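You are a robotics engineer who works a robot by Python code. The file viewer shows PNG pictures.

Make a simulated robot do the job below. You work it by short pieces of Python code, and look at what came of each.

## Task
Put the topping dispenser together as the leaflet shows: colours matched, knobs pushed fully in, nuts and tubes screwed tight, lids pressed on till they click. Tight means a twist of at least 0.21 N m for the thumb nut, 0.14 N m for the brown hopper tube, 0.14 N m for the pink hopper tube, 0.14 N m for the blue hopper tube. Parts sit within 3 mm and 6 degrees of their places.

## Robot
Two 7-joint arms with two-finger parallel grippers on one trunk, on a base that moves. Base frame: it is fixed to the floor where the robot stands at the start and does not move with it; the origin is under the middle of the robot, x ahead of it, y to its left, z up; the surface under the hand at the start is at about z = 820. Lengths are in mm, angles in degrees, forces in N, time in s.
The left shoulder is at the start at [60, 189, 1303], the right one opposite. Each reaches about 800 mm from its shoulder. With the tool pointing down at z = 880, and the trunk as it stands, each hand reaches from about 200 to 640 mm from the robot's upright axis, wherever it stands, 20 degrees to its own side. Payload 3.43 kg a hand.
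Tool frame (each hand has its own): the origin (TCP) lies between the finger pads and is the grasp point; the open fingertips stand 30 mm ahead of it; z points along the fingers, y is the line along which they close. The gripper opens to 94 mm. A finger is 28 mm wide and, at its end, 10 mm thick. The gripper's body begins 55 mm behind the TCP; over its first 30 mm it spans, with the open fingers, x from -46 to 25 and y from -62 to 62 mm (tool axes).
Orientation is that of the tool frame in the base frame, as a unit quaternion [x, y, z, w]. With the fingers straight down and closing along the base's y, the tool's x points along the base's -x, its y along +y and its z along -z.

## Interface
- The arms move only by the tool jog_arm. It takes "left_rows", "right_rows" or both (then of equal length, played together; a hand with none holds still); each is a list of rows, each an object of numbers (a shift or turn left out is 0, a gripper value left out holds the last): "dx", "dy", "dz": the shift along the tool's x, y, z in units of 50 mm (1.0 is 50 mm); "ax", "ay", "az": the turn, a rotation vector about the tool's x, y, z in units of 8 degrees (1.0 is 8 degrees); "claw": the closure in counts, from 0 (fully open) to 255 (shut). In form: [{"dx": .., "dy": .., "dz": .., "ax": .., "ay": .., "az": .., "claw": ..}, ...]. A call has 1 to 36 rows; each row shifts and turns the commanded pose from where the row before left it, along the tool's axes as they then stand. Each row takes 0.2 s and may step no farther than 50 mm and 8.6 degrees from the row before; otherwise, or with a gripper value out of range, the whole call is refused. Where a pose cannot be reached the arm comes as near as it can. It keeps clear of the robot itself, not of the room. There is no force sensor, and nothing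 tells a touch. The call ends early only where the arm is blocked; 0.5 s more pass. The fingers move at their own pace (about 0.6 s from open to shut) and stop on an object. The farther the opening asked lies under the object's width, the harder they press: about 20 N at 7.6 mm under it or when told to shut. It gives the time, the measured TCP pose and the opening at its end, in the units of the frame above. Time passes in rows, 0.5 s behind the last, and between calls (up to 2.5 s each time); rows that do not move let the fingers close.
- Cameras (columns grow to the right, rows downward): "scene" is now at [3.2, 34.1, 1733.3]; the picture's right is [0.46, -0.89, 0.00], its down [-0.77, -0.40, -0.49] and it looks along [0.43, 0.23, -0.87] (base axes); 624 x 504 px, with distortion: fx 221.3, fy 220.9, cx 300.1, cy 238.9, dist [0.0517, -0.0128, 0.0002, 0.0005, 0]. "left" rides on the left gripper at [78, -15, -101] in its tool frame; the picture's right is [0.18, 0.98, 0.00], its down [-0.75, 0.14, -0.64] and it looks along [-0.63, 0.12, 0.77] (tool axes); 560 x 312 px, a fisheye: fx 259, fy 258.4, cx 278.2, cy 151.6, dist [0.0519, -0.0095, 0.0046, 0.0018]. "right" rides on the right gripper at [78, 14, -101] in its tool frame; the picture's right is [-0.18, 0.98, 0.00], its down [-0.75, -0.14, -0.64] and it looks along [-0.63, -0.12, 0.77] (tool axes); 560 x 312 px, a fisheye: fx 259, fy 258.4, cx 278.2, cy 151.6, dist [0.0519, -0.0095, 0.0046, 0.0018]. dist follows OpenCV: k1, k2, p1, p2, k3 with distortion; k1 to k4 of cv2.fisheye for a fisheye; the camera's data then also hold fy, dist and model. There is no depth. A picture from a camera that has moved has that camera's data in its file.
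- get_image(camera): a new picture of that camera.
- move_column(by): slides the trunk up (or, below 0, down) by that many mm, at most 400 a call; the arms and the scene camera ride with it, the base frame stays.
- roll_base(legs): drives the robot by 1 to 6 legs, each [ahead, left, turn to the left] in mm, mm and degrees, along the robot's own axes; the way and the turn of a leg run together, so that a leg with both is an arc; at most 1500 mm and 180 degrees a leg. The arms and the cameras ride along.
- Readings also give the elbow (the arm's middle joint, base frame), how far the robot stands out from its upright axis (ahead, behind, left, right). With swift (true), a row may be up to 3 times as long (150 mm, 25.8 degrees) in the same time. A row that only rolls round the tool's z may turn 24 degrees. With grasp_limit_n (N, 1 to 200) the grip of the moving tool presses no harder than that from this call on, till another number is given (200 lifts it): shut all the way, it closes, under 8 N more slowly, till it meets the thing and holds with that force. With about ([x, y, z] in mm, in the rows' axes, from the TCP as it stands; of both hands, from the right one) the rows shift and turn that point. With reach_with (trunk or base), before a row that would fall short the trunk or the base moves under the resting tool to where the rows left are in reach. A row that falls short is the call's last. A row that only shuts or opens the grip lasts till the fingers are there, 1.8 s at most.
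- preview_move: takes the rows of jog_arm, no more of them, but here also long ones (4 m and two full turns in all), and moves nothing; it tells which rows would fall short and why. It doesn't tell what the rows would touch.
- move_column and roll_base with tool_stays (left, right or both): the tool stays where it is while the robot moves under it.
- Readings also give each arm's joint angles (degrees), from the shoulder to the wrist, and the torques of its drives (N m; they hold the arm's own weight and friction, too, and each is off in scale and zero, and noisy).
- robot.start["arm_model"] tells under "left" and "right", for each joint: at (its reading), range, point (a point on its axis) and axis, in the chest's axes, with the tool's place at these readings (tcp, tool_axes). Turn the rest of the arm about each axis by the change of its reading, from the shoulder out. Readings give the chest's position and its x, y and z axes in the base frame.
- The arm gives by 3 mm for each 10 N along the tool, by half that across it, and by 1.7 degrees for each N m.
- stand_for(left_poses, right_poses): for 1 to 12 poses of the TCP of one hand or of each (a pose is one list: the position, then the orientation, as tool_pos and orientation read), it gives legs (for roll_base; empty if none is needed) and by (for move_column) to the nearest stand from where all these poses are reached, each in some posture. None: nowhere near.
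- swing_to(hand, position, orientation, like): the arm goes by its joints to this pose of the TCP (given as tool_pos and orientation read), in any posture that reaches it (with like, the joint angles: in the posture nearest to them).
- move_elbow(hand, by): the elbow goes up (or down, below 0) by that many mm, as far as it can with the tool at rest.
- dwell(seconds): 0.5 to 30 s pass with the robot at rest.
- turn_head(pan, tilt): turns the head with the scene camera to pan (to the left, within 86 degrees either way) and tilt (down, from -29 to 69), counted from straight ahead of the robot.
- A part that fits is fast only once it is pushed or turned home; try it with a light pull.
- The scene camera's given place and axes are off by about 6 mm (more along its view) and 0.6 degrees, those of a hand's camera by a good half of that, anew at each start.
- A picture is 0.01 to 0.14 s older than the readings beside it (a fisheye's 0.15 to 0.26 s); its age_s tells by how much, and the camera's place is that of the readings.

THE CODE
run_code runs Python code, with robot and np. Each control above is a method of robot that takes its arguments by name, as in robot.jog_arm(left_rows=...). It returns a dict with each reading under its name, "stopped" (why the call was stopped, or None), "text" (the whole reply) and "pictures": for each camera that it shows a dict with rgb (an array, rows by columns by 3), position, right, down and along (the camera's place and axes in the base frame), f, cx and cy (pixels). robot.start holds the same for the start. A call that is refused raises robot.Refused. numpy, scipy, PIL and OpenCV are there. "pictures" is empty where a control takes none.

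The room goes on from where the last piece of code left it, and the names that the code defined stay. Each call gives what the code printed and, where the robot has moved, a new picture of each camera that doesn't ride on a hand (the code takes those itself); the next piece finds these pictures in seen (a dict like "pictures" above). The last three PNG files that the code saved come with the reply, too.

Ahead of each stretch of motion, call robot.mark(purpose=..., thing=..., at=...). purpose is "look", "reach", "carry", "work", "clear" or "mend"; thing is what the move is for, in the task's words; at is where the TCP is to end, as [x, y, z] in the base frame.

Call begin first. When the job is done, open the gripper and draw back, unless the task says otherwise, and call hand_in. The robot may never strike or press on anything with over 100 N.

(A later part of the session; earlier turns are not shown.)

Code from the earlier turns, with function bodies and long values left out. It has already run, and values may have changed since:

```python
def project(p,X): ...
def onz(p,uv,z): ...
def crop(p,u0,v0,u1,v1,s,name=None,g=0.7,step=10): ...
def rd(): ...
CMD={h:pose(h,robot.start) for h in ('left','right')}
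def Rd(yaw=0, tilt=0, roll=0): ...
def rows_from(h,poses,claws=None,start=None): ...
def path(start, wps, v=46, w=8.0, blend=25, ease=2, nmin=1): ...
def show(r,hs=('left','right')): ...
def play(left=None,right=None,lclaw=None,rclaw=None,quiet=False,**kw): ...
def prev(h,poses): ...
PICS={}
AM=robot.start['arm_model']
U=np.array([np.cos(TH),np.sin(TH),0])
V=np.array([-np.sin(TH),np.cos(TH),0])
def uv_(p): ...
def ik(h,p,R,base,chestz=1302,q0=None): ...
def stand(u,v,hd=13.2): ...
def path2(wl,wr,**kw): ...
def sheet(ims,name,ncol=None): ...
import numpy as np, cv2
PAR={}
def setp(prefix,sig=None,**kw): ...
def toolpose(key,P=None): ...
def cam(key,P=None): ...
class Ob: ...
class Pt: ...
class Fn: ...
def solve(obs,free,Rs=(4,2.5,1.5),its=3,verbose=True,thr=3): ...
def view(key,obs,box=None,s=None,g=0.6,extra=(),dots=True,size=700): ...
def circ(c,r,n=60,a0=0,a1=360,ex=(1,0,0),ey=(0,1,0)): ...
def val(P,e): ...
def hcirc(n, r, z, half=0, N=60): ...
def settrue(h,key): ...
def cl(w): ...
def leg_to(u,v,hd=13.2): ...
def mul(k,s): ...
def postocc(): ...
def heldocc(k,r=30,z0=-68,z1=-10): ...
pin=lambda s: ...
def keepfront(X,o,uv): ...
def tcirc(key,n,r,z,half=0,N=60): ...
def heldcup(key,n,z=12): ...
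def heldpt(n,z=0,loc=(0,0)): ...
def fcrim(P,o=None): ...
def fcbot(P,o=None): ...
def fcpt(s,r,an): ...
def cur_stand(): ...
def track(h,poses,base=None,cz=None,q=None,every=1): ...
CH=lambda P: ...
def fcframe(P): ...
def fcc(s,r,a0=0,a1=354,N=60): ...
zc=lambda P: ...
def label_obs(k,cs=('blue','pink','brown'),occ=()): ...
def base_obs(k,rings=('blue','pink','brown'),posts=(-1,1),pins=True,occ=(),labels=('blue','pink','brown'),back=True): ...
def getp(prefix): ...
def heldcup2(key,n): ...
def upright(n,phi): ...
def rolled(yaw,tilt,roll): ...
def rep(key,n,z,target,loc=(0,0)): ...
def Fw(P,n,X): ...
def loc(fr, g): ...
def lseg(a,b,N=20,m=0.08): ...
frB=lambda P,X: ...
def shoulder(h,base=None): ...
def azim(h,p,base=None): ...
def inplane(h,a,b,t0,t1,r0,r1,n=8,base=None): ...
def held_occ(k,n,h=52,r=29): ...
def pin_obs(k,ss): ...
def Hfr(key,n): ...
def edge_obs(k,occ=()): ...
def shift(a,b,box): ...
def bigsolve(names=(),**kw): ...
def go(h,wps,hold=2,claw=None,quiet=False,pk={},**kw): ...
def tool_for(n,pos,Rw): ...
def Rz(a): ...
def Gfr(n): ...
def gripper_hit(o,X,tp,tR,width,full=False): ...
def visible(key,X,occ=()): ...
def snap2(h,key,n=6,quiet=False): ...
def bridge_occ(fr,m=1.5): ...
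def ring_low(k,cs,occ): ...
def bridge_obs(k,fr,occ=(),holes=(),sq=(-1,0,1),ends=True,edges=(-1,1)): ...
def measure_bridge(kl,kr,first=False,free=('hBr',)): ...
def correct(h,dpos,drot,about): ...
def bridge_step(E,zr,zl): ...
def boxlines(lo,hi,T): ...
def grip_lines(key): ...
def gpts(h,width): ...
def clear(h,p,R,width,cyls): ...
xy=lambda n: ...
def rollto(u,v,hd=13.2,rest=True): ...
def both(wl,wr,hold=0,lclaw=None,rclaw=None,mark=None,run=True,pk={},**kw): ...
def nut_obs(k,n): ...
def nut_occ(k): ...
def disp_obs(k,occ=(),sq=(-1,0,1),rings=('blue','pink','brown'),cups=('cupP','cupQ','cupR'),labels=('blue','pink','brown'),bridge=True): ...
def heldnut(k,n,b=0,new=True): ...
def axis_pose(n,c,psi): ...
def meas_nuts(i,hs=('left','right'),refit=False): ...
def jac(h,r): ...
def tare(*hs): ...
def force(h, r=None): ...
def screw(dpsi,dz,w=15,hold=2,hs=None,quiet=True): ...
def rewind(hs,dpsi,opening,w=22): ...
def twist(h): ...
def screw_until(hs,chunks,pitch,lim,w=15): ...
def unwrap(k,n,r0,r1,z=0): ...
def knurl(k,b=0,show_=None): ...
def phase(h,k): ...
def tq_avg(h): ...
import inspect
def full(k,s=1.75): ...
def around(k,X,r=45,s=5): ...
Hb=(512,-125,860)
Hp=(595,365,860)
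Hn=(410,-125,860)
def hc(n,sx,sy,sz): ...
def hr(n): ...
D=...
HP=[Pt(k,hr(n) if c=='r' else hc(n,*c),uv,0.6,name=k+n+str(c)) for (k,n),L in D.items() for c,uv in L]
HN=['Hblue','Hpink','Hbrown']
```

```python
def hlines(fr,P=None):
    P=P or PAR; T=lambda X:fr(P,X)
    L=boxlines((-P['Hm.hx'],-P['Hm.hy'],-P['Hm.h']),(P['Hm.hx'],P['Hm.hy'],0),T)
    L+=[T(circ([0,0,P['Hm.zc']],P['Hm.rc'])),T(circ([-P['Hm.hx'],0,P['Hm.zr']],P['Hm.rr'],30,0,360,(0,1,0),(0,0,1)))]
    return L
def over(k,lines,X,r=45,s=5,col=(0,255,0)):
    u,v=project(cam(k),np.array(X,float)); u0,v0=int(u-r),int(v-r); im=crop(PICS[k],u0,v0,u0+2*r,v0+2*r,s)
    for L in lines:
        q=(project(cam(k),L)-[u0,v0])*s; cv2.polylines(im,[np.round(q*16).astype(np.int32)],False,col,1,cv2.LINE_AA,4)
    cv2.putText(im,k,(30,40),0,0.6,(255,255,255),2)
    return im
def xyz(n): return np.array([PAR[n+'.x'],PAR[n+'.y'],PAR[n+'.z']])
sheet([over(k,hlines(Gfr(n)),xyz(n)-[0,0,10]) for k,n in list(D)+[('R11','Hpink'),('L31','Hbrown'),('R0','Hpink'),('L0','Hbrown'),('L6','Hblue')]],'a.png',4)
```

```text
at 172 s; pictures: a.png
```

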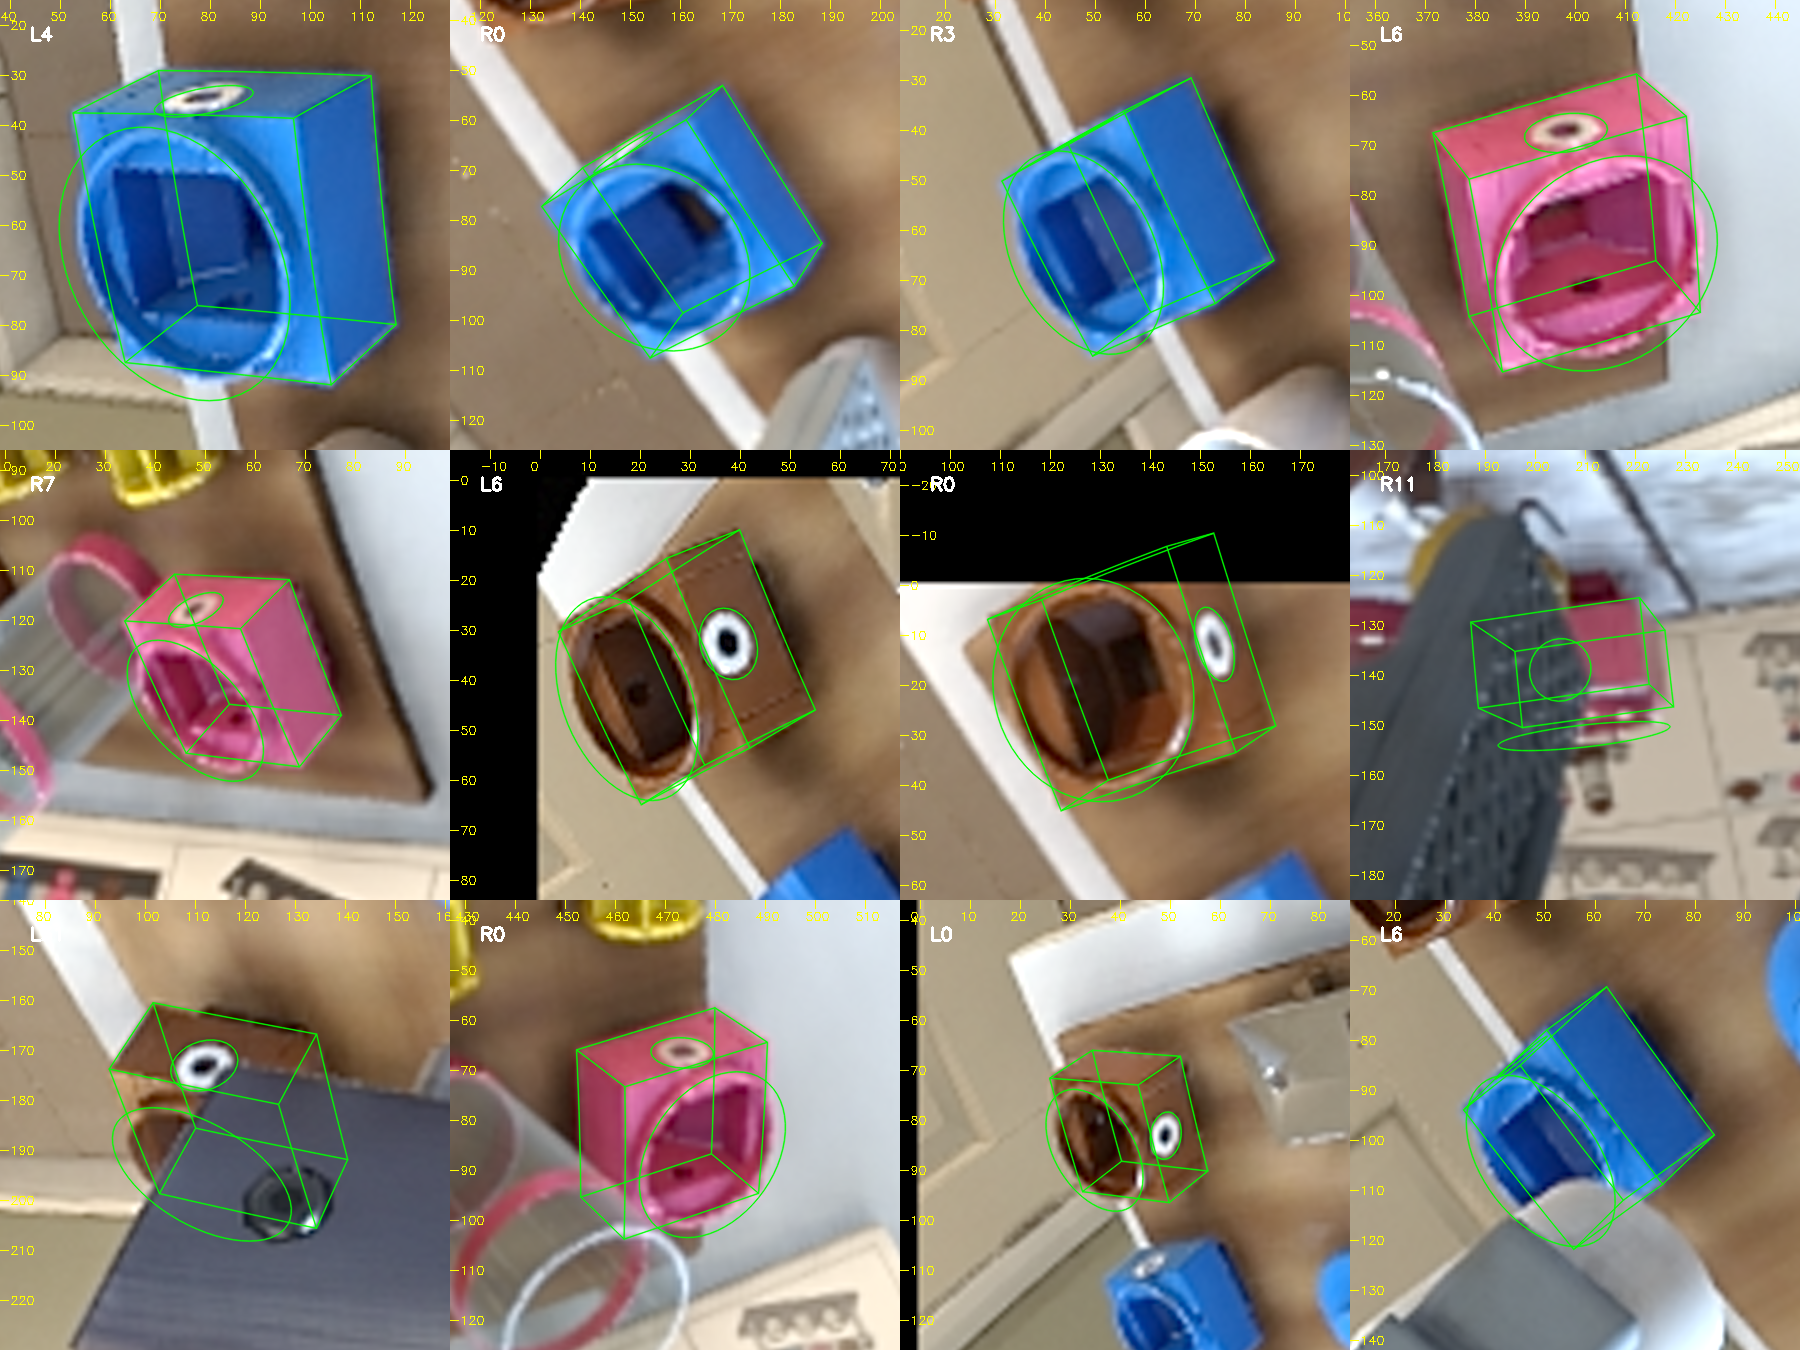

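```python
def lframe(fr):
    O=fr(PAR,np.zeros((1,3)))[0]; return O,fr(PAR,np.eye(3))-O
def slab(ol,d,lo,hi,tmax=0.995):
    with np.errstate(divide='ignore',invalid='ignore'):
        t0=(np.array(lo)-ol)/d; t1=(np.array(hi)-ol)/d
    a=np.minimum(t0,t1).max(1); b=np.maximum(t0,t1).min(1); return (a<b)&(b>0)&(a<tmax)
def zcyl(ol,d,r,z0,z1,tmax=0.995,rin=0):
    hid=np.zeros(len(d),bool)
    for z in np.linspace(z0,z1,max(3,int((z1-z0)/2))):
        t=(z-ol[2])/d[:,2]; q=ol+d*t[:,None]; rr=np.hypot(q[:,0],q[:,1]); hid|=(rr<r)&(rr>rin)&(t>0)&(t<tmax)
    return hid
def hocc(fr,m=1.5,box=True,rin=0):
    def f(o,X):
        O,M=lframe(fr); ol=M@(o-O); d=(X-o)@M.T; P=PAR
        hid=zcyl(ol,d,P['Hm.rc']+m,0.5,P['Hm.zc']+m,rin=rin)
        if box: hid|=slab(ol,d,(-P['Hm.hx']-m,-P['Hm.hy']-m,-P['Hm.h']-m),(P['Hm.hx']+m,P['Hm.hy']+m,m))|slab(ol,d,(-21-m,-21-m,-42),(21+m,21+m,-20))
        return hid
    return f
HCOL={'blue':(-1,-0.2,1),'pink':(1,-0.6,0.2),'brown':(0.6,-0.3,-0.8)}
def housing_obs(k,fr,occ=(),pocket=True,collar=True,ring=True,low=True):
    O,M=lframe(fr); ol=M@(cam(k)['position']-O); m=mul; out=[]; occ=list(occ); oc=occ+[hocc(fr,1.2,box=False)]
    hx,hy,h=PAR['Hm.hx'],PAR['Hm.hy'],PAR['Hm.h']; zb=m('Hm.h',-1)
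    def sep(a,b,dv):
        u=project(cam(k),fr(PAR,np.array([a,b,np.add(a,dv),np.add(b,dv)],float))); t=u[1]-u[0]; d=(u[2]+u[3]-u[0]-u[1])/2; return abs(t[0]*d[1]-t[1]*d[0])/np.linalg.norm(t)
    fx={s:ol[0]*s>hx for s in(-1,1)}; fy={s:ol[1]*s>hy for s in(-1,1)}
    for s in(-1,1):
        for nm,face,a,b in (('x',fx[s],(m('Hm.hx',s),m('Hm.hy',-1)),(m('Hm.hx',s),m('Hm.hy',1))),('y',fy[s],(m('Hm.hx',-1),m('Hm.hy',s)),(m('Hm.hx',1),m('Hm.hy',s)))):
            sp=sep([val(PAR,e) for e in a]+[0],[val(PAR,e) for e in b]+[0],(0,0,-h))
            if (not face) or sp>3.5: out.append(Ob(k,loc(fr,lseg((*a,0),(*b,0),30,0.05)),'top%s%d'%(nm,s),occ=oc,w=0.7 if face else 1,R=2 if face else None))
            if face and low and sp>1: out.append(Ob(k,loc(fr,lseg((*a,zb),(*b,zb),30,0.06)),'bot%s%d'%(nm,s),occ=occ))
    for sx in(-1,1):
        for sy in(-1,1):
            if fx[sx] or fy[sy]:
                u=project(cam(k),fr(PAR,np.array([[sx*hx,sy*hy,0],[sx*hx,sy*hy,-h]])))
                if np.linalg.norm(u[1]-u[0])>8: out.append(Ob(k,loc(fr,lseg((m('Hm.hx',sx),m('Hm.hy',sy),0),(m('Hm.hx',sx),m('Hm.hy',sy),zb),10,0.15)),'vert',occ=oc,w=0.7,R=2))
    az=np.degrees(np.arctan2(ol[1],ol[0]))
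    if collar:
        out.append(Ob(k,loc(fr,lambda P:circ([0,0,P['Hm.zc']],P['Hm.rc'],30,az+110,az+250)),'collar',occ=occ,R=2,w=0.7))
    if pocket:
        oi=occ+[hocc(fr,1.0,box=False,rin=PAR['Hm.ri']-1.0)]
        for s in(-1,1):
            out.append(Ob(k,loc(fr,lseg((m('Hm.px',s),m('Hm.py',-1),0),(m('Hm.px',s),m('Hm.py',1),0),20,0.15)),'pockx',occ=oi,R=2,w=0.7))
            out.append(Ob(k,loc(fr,lseg((m('Hm.px',-1),m('Hm.py',s),0),(m('Hm.px',1),m('Hm.py',s),0),20,0.15)),'pocky',occ=oi,R=2,w=0.7))
    if ring and ol[0]<-hx-0.3*abs(ol[2]):
        out.append(Ob(k,loc(fr,lambda P:circ([-P['Hm.hx']-P['Hm.rt'],0,P['Hm.zr']],P['Hm.rr'],24,0,345,(0,1,0),(0,0,1))),'ring',occ=occ,R=1.5,w=0.5,pol=(1,1,1)))
    return out
setp('Hm',rc=(27,2),zc=(7,3),ri=(24.5,1),px=(15,3),py=(19.5,3),rr=(8,2),rt=(0.3,0.3))
HK=[('L4','Hblue'),('R0','Hblue'),('R3','Hblue'),('L6','Hpink'),('R7','Hpink'),('R0','Hpink'),('L6','Hbrown'),('R0','Hbrown'),('L0','Hbrown'),('R6','Hblue')]
HO=[o for k,n in HK for o in housing_obs(k,Gfr(n))]
solve(HO+HP,['Hm']+HN,Rs=(3,2,1.5))
def vw(k,obs,X,r=45,s=5,**kw):
    u,v=project(cam(k),np.array(X,float)); return view(k,obs,(int(u-r),int(v-r),int(u+r),int(v+r)),s,**kw)
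sheet([vw(k,HO,xyz(n)-[0,0,10],35,7) for k,n in HK],'a.png',4)
```

```text
Hm hx=28.28(0.06) hy=28.20(0.07) h=27.61(0.16) rc=24.88(0.30) zc=6.85(0.41) zr=-8.17(0.44) rr=3.56(0.40) px=15.70(0.11) py=20.31(0.16) ri=24.50(1.00) rt=0.32(0.23)
Hblue x=502.98(0.12) y=-111.65(0.16) z=871.26(0.24) yaw=12.10(0.16) a=0.00(0.01) b=-0.00(0.01)
Hpink x=577.06(0.13) y=362.31(0.11) z=871.18(0.18) yaw=12.75(0.23) a=-0.00(0.01) b=0.00(0.01)
Hbrown x=405.12(0.12) y=-109.87(0.29) z=871.63(0.34) yaw=-92.19(0.30) a=0.00(0.01) b=0.00(0.01)
at 172 s; pictures: a.png
```

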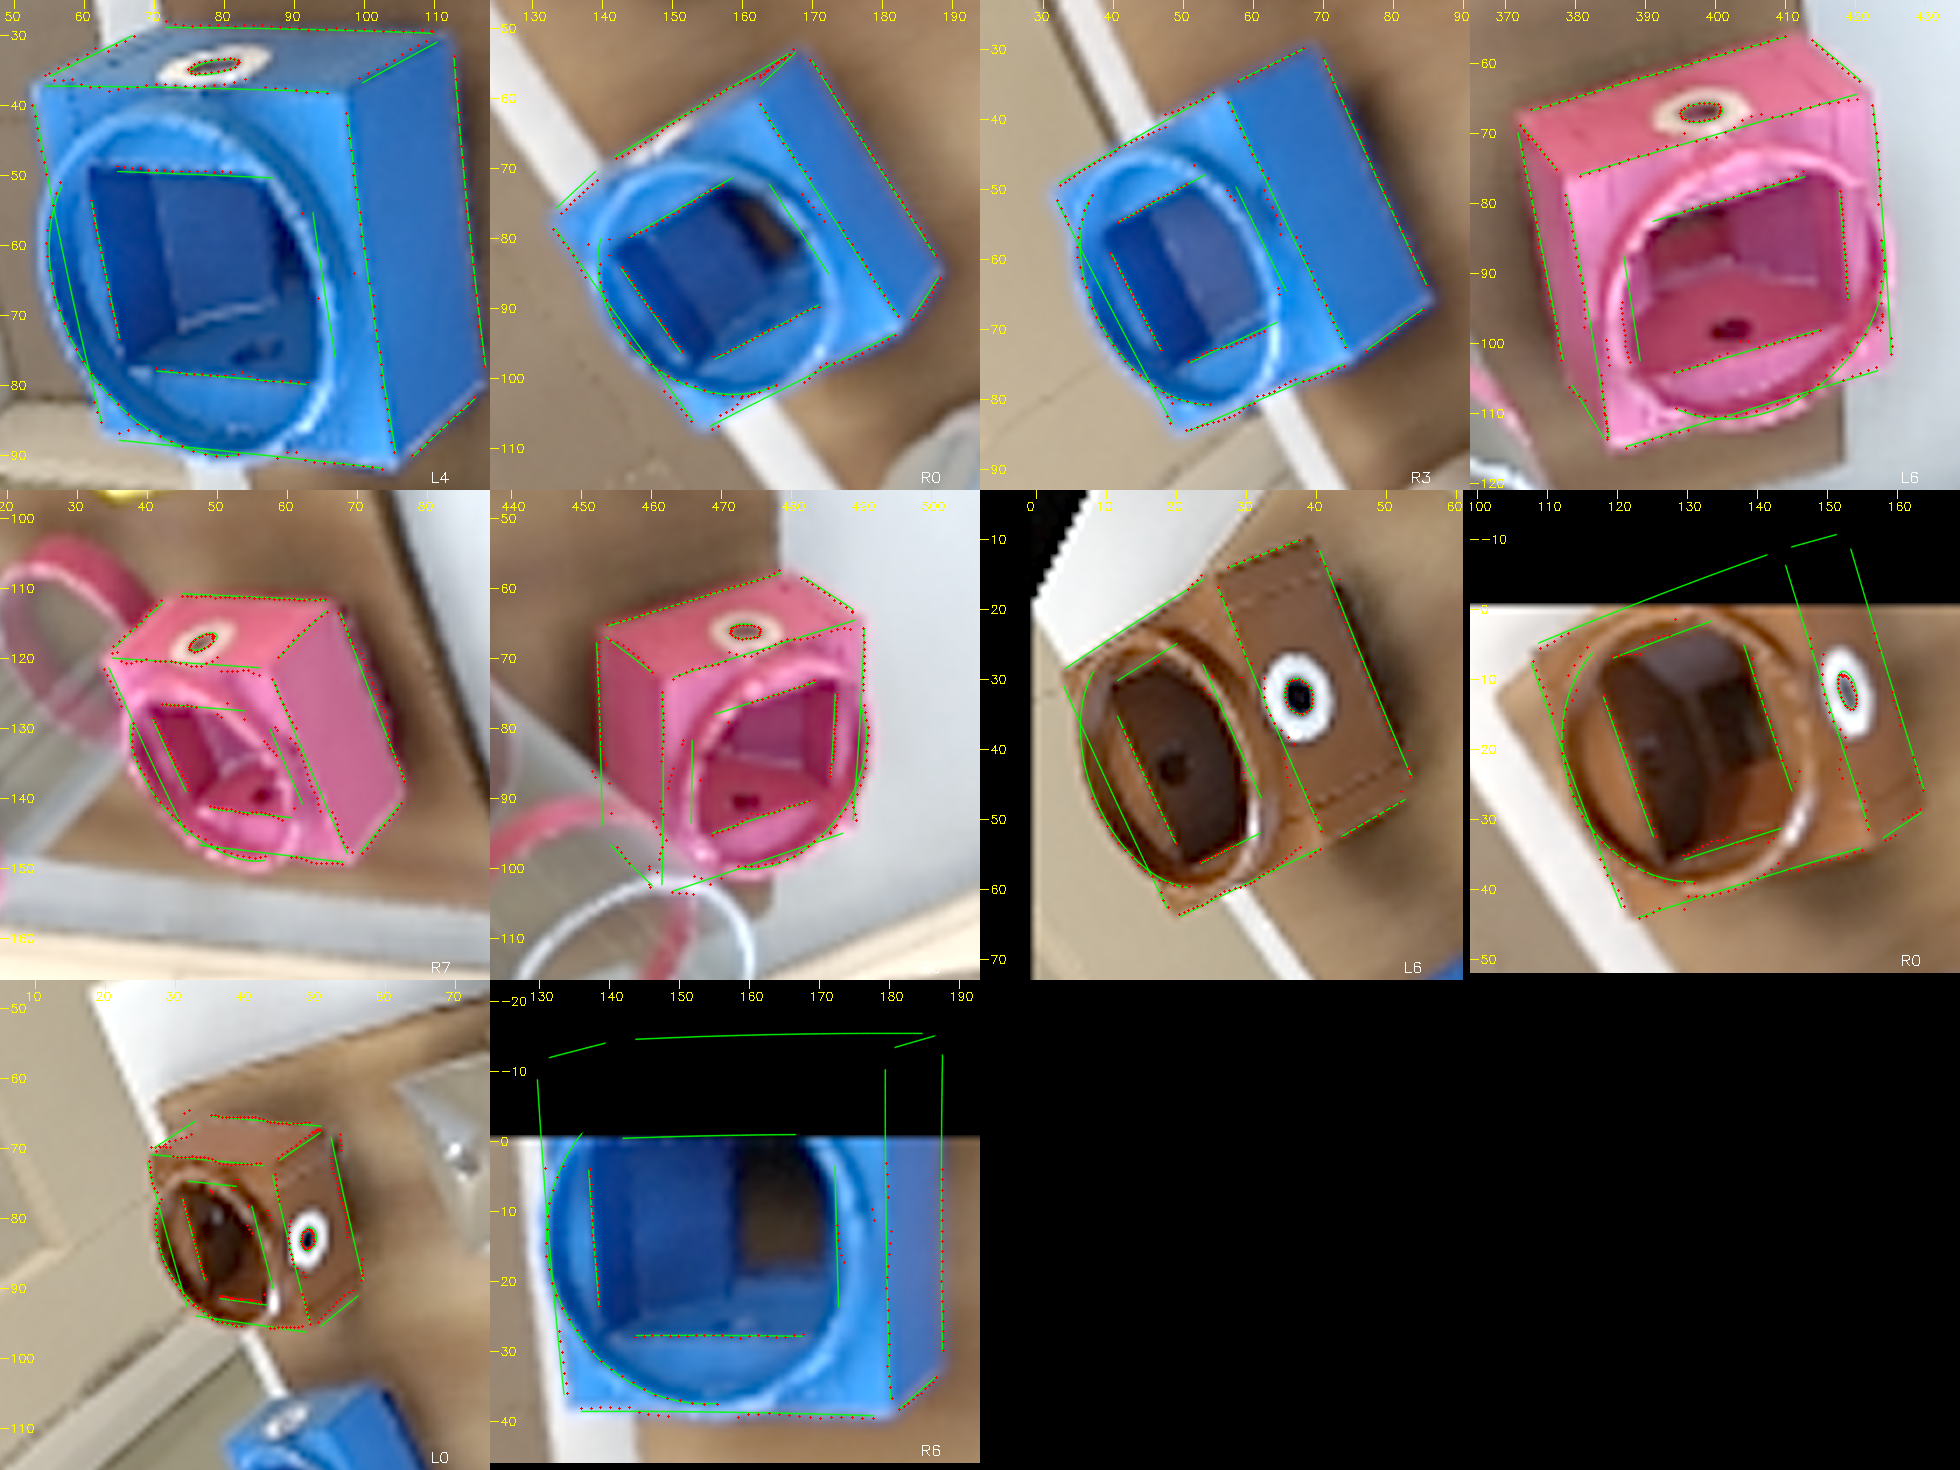

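```python
setp('Hm',rc=(27,0.5),ri=(24.7,0.5),rr=(8,0.5),rh=(3.6,0.5))
src=inspect.getsource(housing_obs).replace("P['Hm.rc'],30,az+110","P['Hm.ri'],30,az+110").replace("P['Hm.rr'],24","P['Hm.rh'],24")
exec(src)
sheet([crop(PICS['S0'],0,0,624,504,1.55,step=50),crop(PICS['S4'],0,0,624,504,1.55,step=50)],'a.png')
for v in (-60,-100,-130):
    b=stand(57,v)
    print(v,ik('left',xyz('Hbrown')+[0,0,6],Rd(-92),b,1254),ik('left',xyz('Hbrown')+[0,0,160],Rd(-92),b,1254),ik('right',xyz('Hblue')+[0,0,6],Rd(12),b,1254))
print(AM['left']['range'],AM['right']['range']); r=rd(); show(r); print({k:v for k,v in r.items() if k not in('pictures','text')})
```

```text
-60 (array([-52.,  56.,  26.,  78.,   0.,  19., -53.]), 0.0) (array([-52.,  34.,  22.,  92.,   0.,  32., -53.]), 0.0) (array([-4., 48., 34., 90., -1.,  7.,  6.]), 0.0)
-100 (array([-49.,  52.,  30.,  84.,   0.,  13., -57.]), 0.0) (array([-48.,  29.,  25.,  98.,   0.,  28., -57.]), 0.0) (array([-11.,  49.,  34.,  89.,  -0.,   8.,  12.]), 0.0)
-130 (array([-45.,  49.,  33.,  88.,   1.,   9., -60.]), 0.0) (array([-45.,  26.,  26., 103.,   0.,  25., -60.]), 0.0) (array([-16.,  50.,  33.,  88.,  -0.,  10.,  17.]), 0.0)
[[-129.0, 129.0], [-18.0, 155.0], [-26.0, 95.0], [2.0, 147.0], [-164.0, 164.0], [-115.0, 55.0], [-172.0, 172.0]] [[-129.0, 129.0], [-18.0, 155.0], [-26.0, 95.0], [2.0, 147.0], [-164.0, 164.0], [-115.0, 55.0], [-172.0, 172.0]]
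t 172.4 stopped None base [-99.2, 666.5, 13.4] chest [-94.3, 665.1, 1254.6]
left [347.  933.  985.1] err [-0.1 -0.8 -0.3] rot [-0.35  0.22 -0.03] w 50.3 q [-3.8, 39.0, 30.0, 79.4, 0.2, 31.6, -7.0] tq [0.03, -13.18, -9.04, -3.8, 0.02, -0.08, 0.09]
right [343.1 602.7 984.1] err [-1.1 -1.1  0.2] rot [ 0.09  0.13 -0.16] w 50.0 q [-4.6, 27.3, 36.9, 96.3, 0.3, 19.4, -2.9] tq [-2.32, -7.83, -7.48, -4.24, 0.16, 0.15, 0.02]
{'stopped': None, 'time': 172.4, 'left_tool_pos': [347.0, 933.0, 985.1], 'left_orientation': [-0.021, 1.0, -0.003, -0.002], 'left_gripper_width': 50.3, 'left_joint angles': [-3.8, 39.0, 30.0, 79.4, 0.2, 31.6, -7.0], 'left_joint torques': [0.03, -13.18, -9.04, -3.8, 0.02, -0.08, 0.09], 'left_elbow': [174.0, 905.7, 1402.1], 'right_tool_pos': [343.1, 602.7, 984.1], 'right_orientation': [-0.176, 0.984, 0.001, -0.001], 'right_gripper_width': 50.0, 'right_joint angles': [-4.6, 27.3, 36.9, 96.3, 0.3, 19.4, -2.9], 'right_joint torques': [-2.32, -7.83, -7.48, -4.24, 0.16, 0.15, 0.02], 'right_elbow': [225.1, 563.2, 1433.3], "left joints allow a turn about the tool's z of": [160.0, -170.0], "right joints allow a turn about the tool's z of": [170.0, -170.0], 'trunk travel left (down, up)': [-827.0, 163.0], 'robot x, y, heading': [-99.2, 666.5, 13.4], 'stands out': [541.0, 244.0, 262.0, 259.0], 'chest position': [-94.3, 665.1, 1254.6], 'chest axes': [[0.974, 0.2267, -0.0022], [-0.2267, 0.974, 0.0], [0.0021, 0.0005, 1.0]], 'head pan, tilt': [27.6, 60.6]}
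at 172 s; pictures: a.png
```

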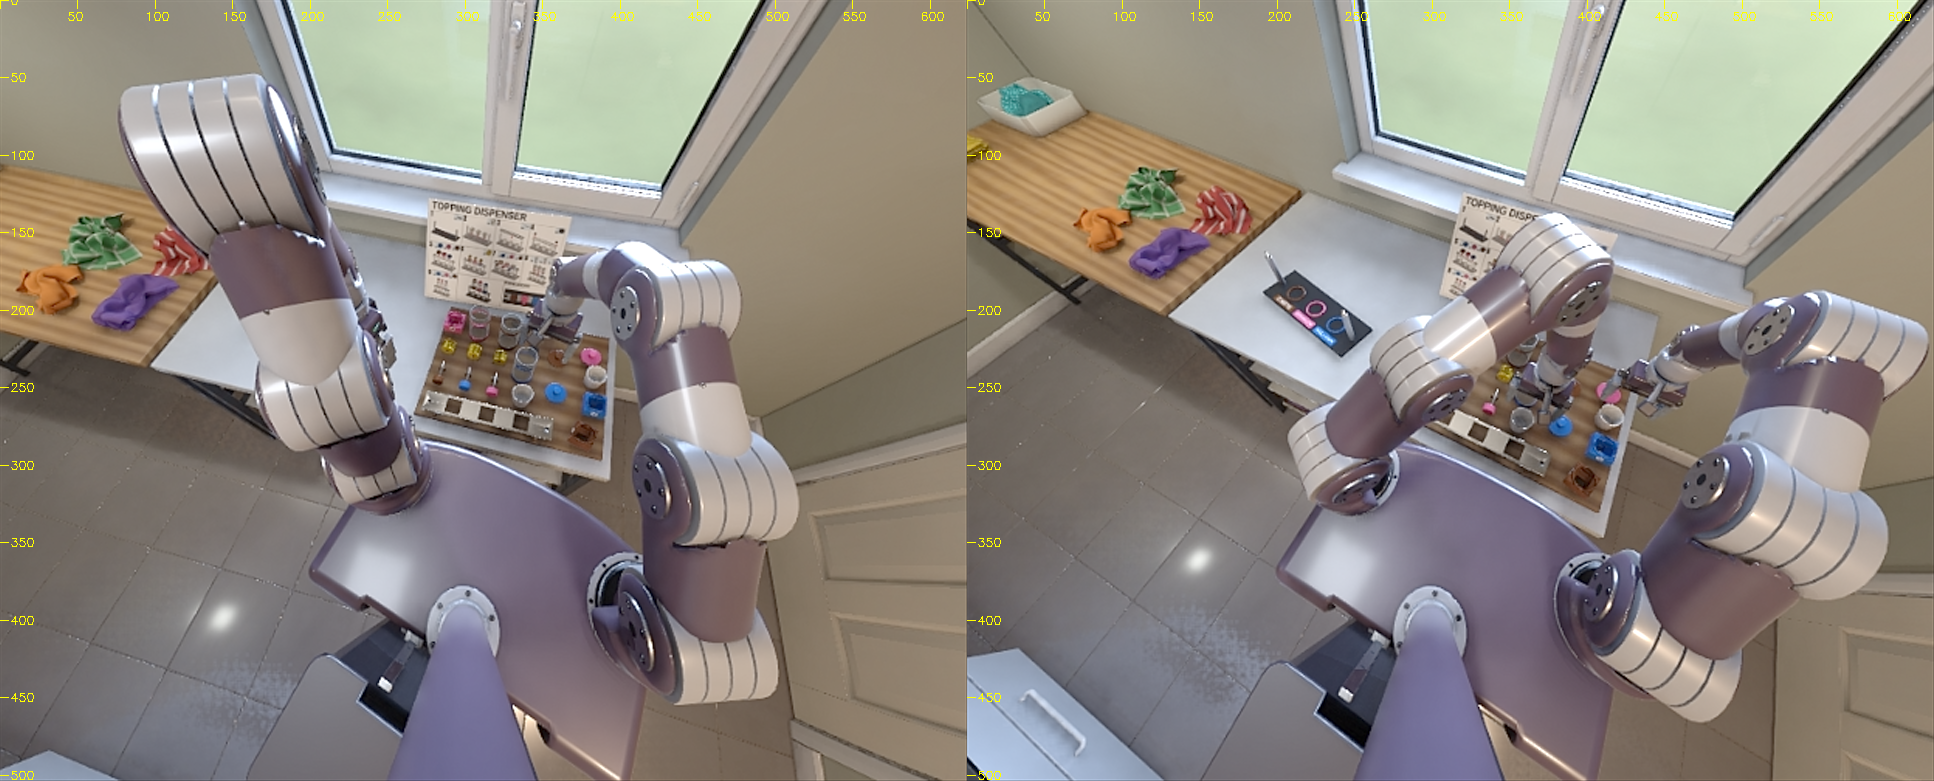

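```python
print([uv_(onz(PICS['S0'],q,0)) for q in ((487,275),(510,490))])
def atstand(p,u,v):
    # world point that, after rolling from the present stand to (u,v), lies at p
    r=rd(); C=np.array(r['chest axes']); b=(np.array(r['robot x, y, heading'][:2])+2*(np.array(r['chest position'][:2])-2*C[0,:2]))/3
    d=(u*U+v*V)[:2]-b; return np.array(p,float)-np.r_[d,0]
TV=-80
pl=atstand(xyz('Hbrown')*[1,1,0]+[0,0,1020],57,TV); pr=atstand(xyz('Hblue')*[1,1,0]+[0,0,1020]-150*V,57,TV)
print(pl,pr,uv_(pl),uv_(pr))
wl=[(CMD['left'][0]+[0,0,35],CMD['left'][1]),(pl,Rd(-92))]; wr=[(CMD['right'][0]+[0,0,35],CMD['right'][1]),(pr,Rd(12))]
both(wl,wr,run=False)
a,b=path2(wl,wr)
for x,y in zip(a,b): print(np.round(x[0]),np.round(y[0]),round(np.linalg.norm(x[0]-y[0])))
```

```text
[array([ 1006., -1257.]), array([ -252., -1186.])]
[ 234.13  620.26 1020.  ] [ 366.24  472.45 1020.  ] [370. 550.] [464. 376.]
15 every row is in reach
[ 347.  934. 1000.] [344. 604. 988.] 330
[ 345.  928. 1020.] [344. 604. 997.] 325
[ 336.  903. 1020.] [ 344.  603. 1009.] 300
[ 327.  877. 1020.] [ 345.  597. 1016.] 280
[ 317.  851. 1020.] [ 347.  587. 1019.] 266
[ 308.  826. 1020.] [ 349.  575. 1019.] 254
[ 299.  800. 1020.] [ 351.  562. 1019.] 244
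[ 290.  774. 1020.] [ 353.  549. 1019.] 234
[ 280.  749. 1020.] [ 356.  536. 1019.] 225
[ 271.  723. 1020.] [ 358.  523. 1020.] 217
[ 262.  697. 1020.] [ 360.  511. 1020.] 211
[ 253.  672. 1020.] [ 362.  498. 1020.] 205
[ 243.  646. 1020.] [ 364.  485. 1020.] 201
[ 237.  629. 1020.] [ 366.  477. 1020.] 199
[ 234.  620. 1020.] [ 366.  472. 1020.] 198
at 172 s; pictures: scene
```

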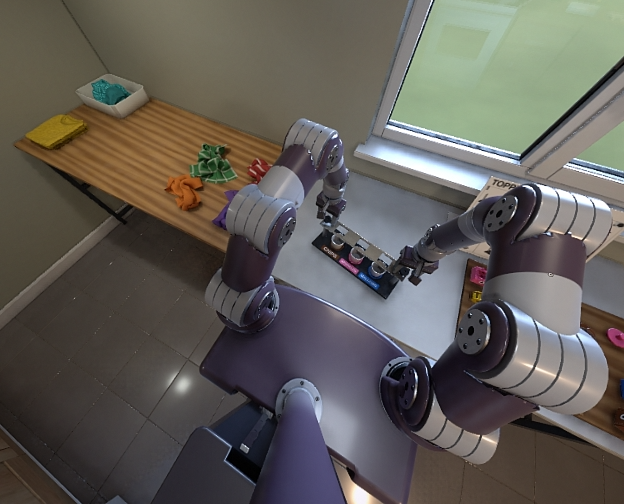

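```python
pl[2]=pr[2]=1025
wl=[(CMD['left'][0]+[0,0,42],CMD['left'][1]),(pl,Rd(-92))]; wr=[(CMD['right'][0]+[0,0,42],CMD['right'][1]),(pr,Rd(12))]
ok=both(wl,wr,lclaw=[None]*4+[cl(78)],rclaw=[None]*5+[cl(78)],mark=('reach','brown and blue housings',xyz('Hbrown')+[0,0,6]))
if ok:
    rollto(57,TV)
    snap2('left','L48'); snap2('right','R48')
    sheet([full('L48'),full('R48')],'a.png')
```

```text
15 every row is in reach
t 176.6 stopped None base [-99.2, 666.5, 13.4] chest [-95.8, 663.7, 1254.5]
left [ 233.7  619.7 1025.9] err [-0.4 -0.6  0.9] rot [0.16 0.16 0.38] w 77.9 q [-50.7, 27.6, 32.0, 89.4, -0.1, 31.1, -54.0] tq [-0.15, -11.67, -8.91, -3.9, -0.02, 0.0, 0.15]
right [ 365.4  471.6 1024.9] err [-0.8 -0.9 -0.1] rot [-0.02  0.23  0.17] w 78.3 q [16.5, 22.3, 33.9, 98.1, -0.3, 25.7, -15.2] tq [-1.99, -7.08, -7.85, -4.82, 0.26, 0.27, 0.01]
at [ 56. 669.] heading 13.1
t 181.4 stopped None base [74.3, -62.6, 13.2] chest [76.4, -67.1, 1253.7]
left [ 405.7 -111.9 1026.1] err [0. 0. 0.] rot [0. 0. 0.] w 77.9 q [-50.7, 27.6, 32.0, 89.4, -0.1, 31.0, -53.9] tq [0.03, -11.82, -8.75, -3.75, 0.04, -0.1, 0.06]
right [ 537.  -259.3 1026.4] err [0. 0. 0.] rot [0. 0. 0.] w 78.3 q [16.5, 22.4, 33.9, 98.0, -0.2, 25.7, -15.2] tq [-2.29, -7.63, -8.04, -4.65, 0.17, 0.19, 0.04]
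at [ 57. -81.] heading 13.07
L48 tool-cmd [0. 0. 0.] camtcp-cmd [ 2.1 -2.  -0.3]
R48 tool-cmd [0. 0. 0.] camtcp-cmd [-0.6 -0.4 -0.7]
at 181 s; pictures: scene, a.png
```

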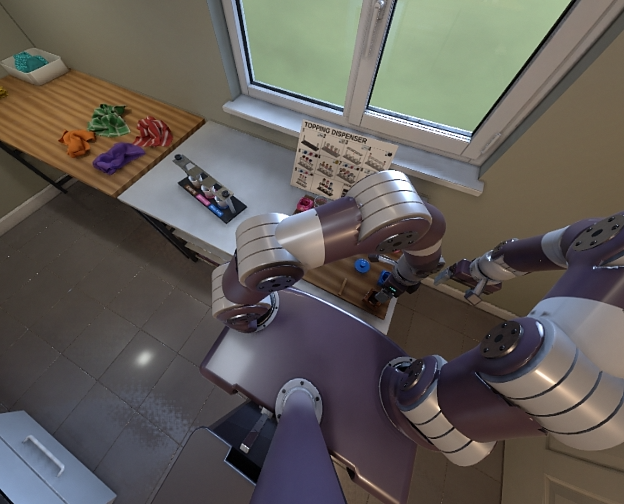

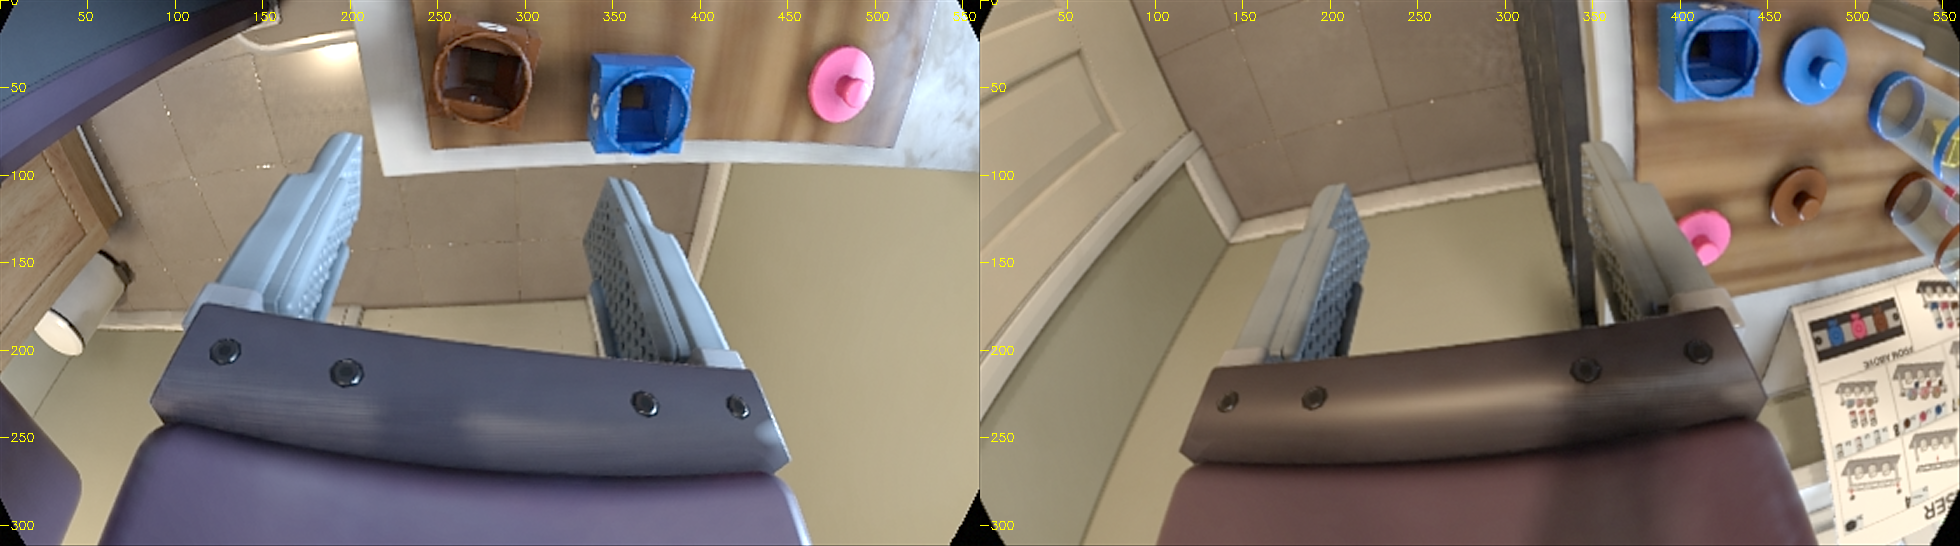

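```python
HK2=[('L48','Hbrown'),('L48','Hblue'),('R48','Hblue')]
HO=[o for k,n in HK for o in housing_obs(k,Gfr(n))]
HO2=[o for k,n in HK2 for o in housing_obs(k,Gfr(n))]
solve(HO2,['L48','R48'],Rs=(4,3))
solve(HO+HO2+HP,['Hm.hx','Hm.hy','Hm.h','Hm.px','Hm.py','Hm.zr','Hm.zc','Hm.ri','Hm.rh']+HN+['L48','R48'],Rs=(3,2,1.5))
sheet([vw(k,HO2,xyz(n)-[0,0,10],40,8) for k,n in HK2],'a.png',3)
for h,k in(('left','L48'),('right','R48')): print(toolpose(k)[0]-CMD[h][0],np.degrees((toolpose(k)[1]*CMD[h][1].inv()).as_rotvec()), np.degrees((CMD[h][1]*Rd(-92 if h=='left' else 12).inv()).as_rotvec()))
```

```text
L48 x=-0.09(0.20) y=0.43(0.21) z=-0.83(0.29) a=0.05(0.07) b=0.08(0.06) c=-0.02(0.05)
R48 x=0.55(0.28) y=-1.11(0.35) z=-0.91(0.52) a=-0.04(0.07) b=-0.01(0.07) c=-0.01(0.07)
Hm.hx =28.22(0.05)
Hm.hy =28.11(0.06)
Hm.h =27.62(0.15)
Hm.px =15.75(0.08)
Hm.py =20.53(0.12)
Hm.zr =-8.16(0.42)
Hm.zc =6.92(0.31)
Hm.ri =24.85(0.20)
Hm.rh =3.45(0.32)
Hblue x=502.90(0.11) y=-111.49(0.14) z=871.39(0.22) yaw=12.04(0.13) a=0.00(0.01) b=-0.00(0.01)
Hpink x=577.07(0.13) y=362.31(0.11) z=871.09(0.18) yaw=12.71(0.23) a=-0.00(0.01) b=0.00(0.01)
Hbrown x=404.94(0.12) y=-109.92(0.20) z=871.49(0.27) yaw=-92.48(0.22) a=0.00(0.01) b=-0.00(0.01)
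L48 x=-0.30(0.23) y=0.46(0.25) z=-0.59(0.37) a=0.03(0.07) b=0.04(0.07) c=0.04(0.06)
R48 x=0.47(0.29) y=-0.96(0.41) z=-0.70(0.55) a=-0.03(0.07) b=-0.01(0.07) c=-0.02(0.07)
[ 0.72 -0.52 -0.73] [0.06 0.   0.01] [0.16 0.16 0.38]
[ 0.18 -1.17 -1.07] [-0.09 -0.08 -0.04] [-0.02  0.23  0.05]
at 181 s; pictures: a.png
```

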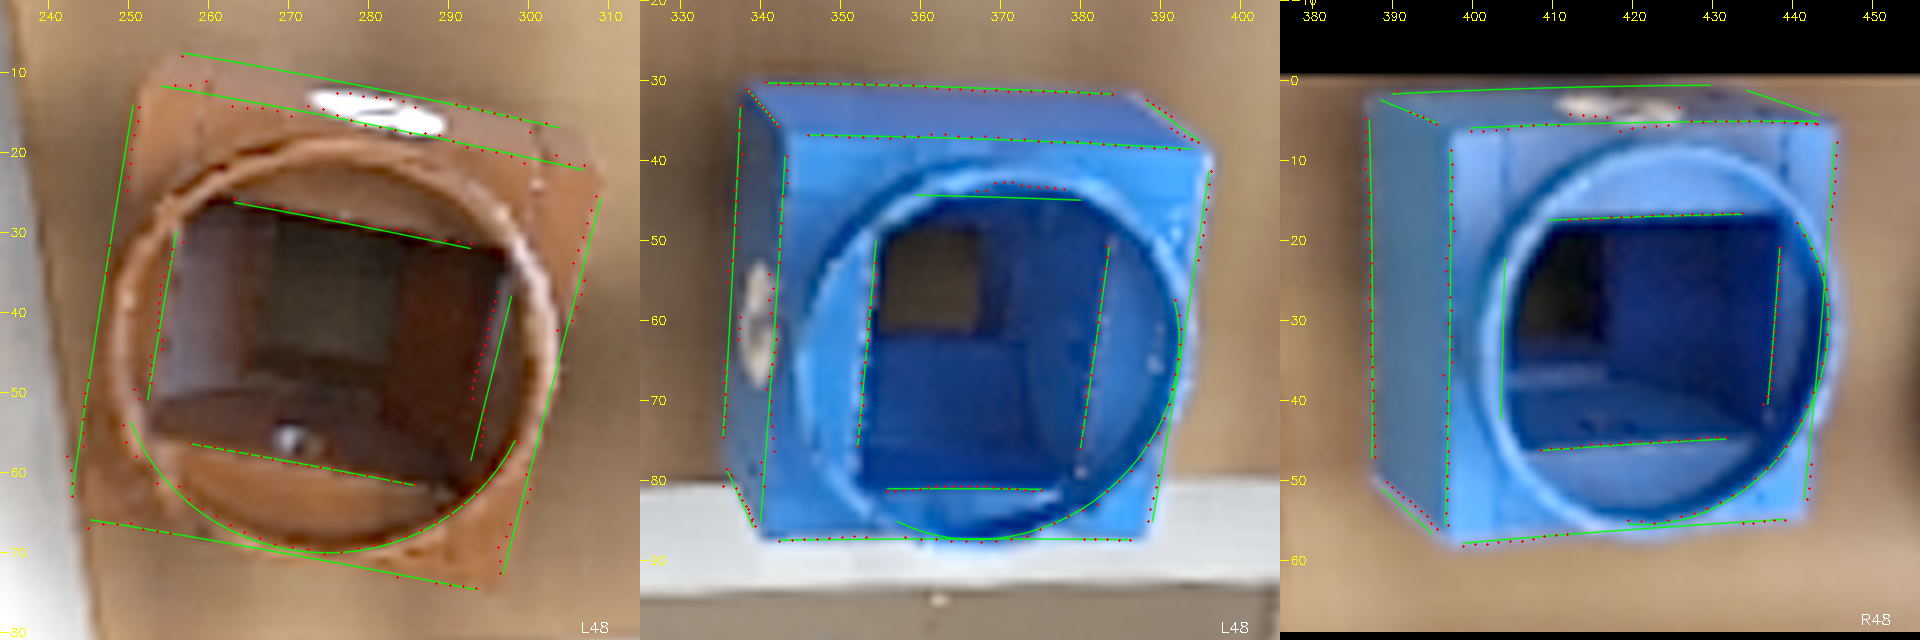

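```python
settrue('left','L48'); settrue('right','R48')
g=xyz('Hbrown')+[0,0,7]; Rg=Rd(PAR['Hbrown.yaw'])
ps=path(CMD['left'],[(g+[0,0,60],Rg),(g,Rg)],v=40); prev('left',ps)
robot.mark(purpose='reach',thing='brown housing',at=list(map(float,g)))
go('left',[(g+[0,0,60],Rg),(g,Rg)],v=40)
snap2('left','L49'); snap2('right','R49')
O=housing_obs('L49',Gfr('Hbrown'))+housing_obs('L49',Gfr('Hblue'))
solve(O,['L49'],Rs=(5,3,2)); print(toolpose('L49')[0]-g,np.degrees((toolpose('L49')[1]*Rg.inv()).as_rotvec()))
sheet([view('L49',O,(170,0,560,230),4)],'a.png')
```

```text
settrue left [ 0.72 -0.52 -0.73] [0.06 0.   0.01]
settrue right [ 0.18 -1.17 -1.07] [-0.09 -0.08 -0.04]
every row is in reach
t 183.7 stopped None base [74.3, -62.5, 13.2] chest [76.6, -67.3, 1253.7]
left [ 403.8 -110.9  879.6] err [-1.1 -1.   1.1] rot [-0.24  0.09 -0.19] w 77.9 q [-50.6, 49.5, 36.8, 76.6, 0.6, 16.9, -55.7] tq [-0.17, -12.6, -8.01, -2.9, -0.02, -0.01, 0.11]
L49 tool-cmd [-1.1 -1.   1.1] camtcp-cmd [ 1.8 -1.3  1.1]
R49 tool-cmd [-0.1  1.1  1.1] camtcp-cmd [-0.7  0.5  0.3]
L49 x=-1.30(0.04) y=2.41(0.07) z=-0.54(0.10) a=0.09(0.06) b=0.15(0.05) c=0.16(0.04)
[-0.98  1.25  0.55] [-0.11  0.22  0.02]
at 184 s; pictures: scene, a.png
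```

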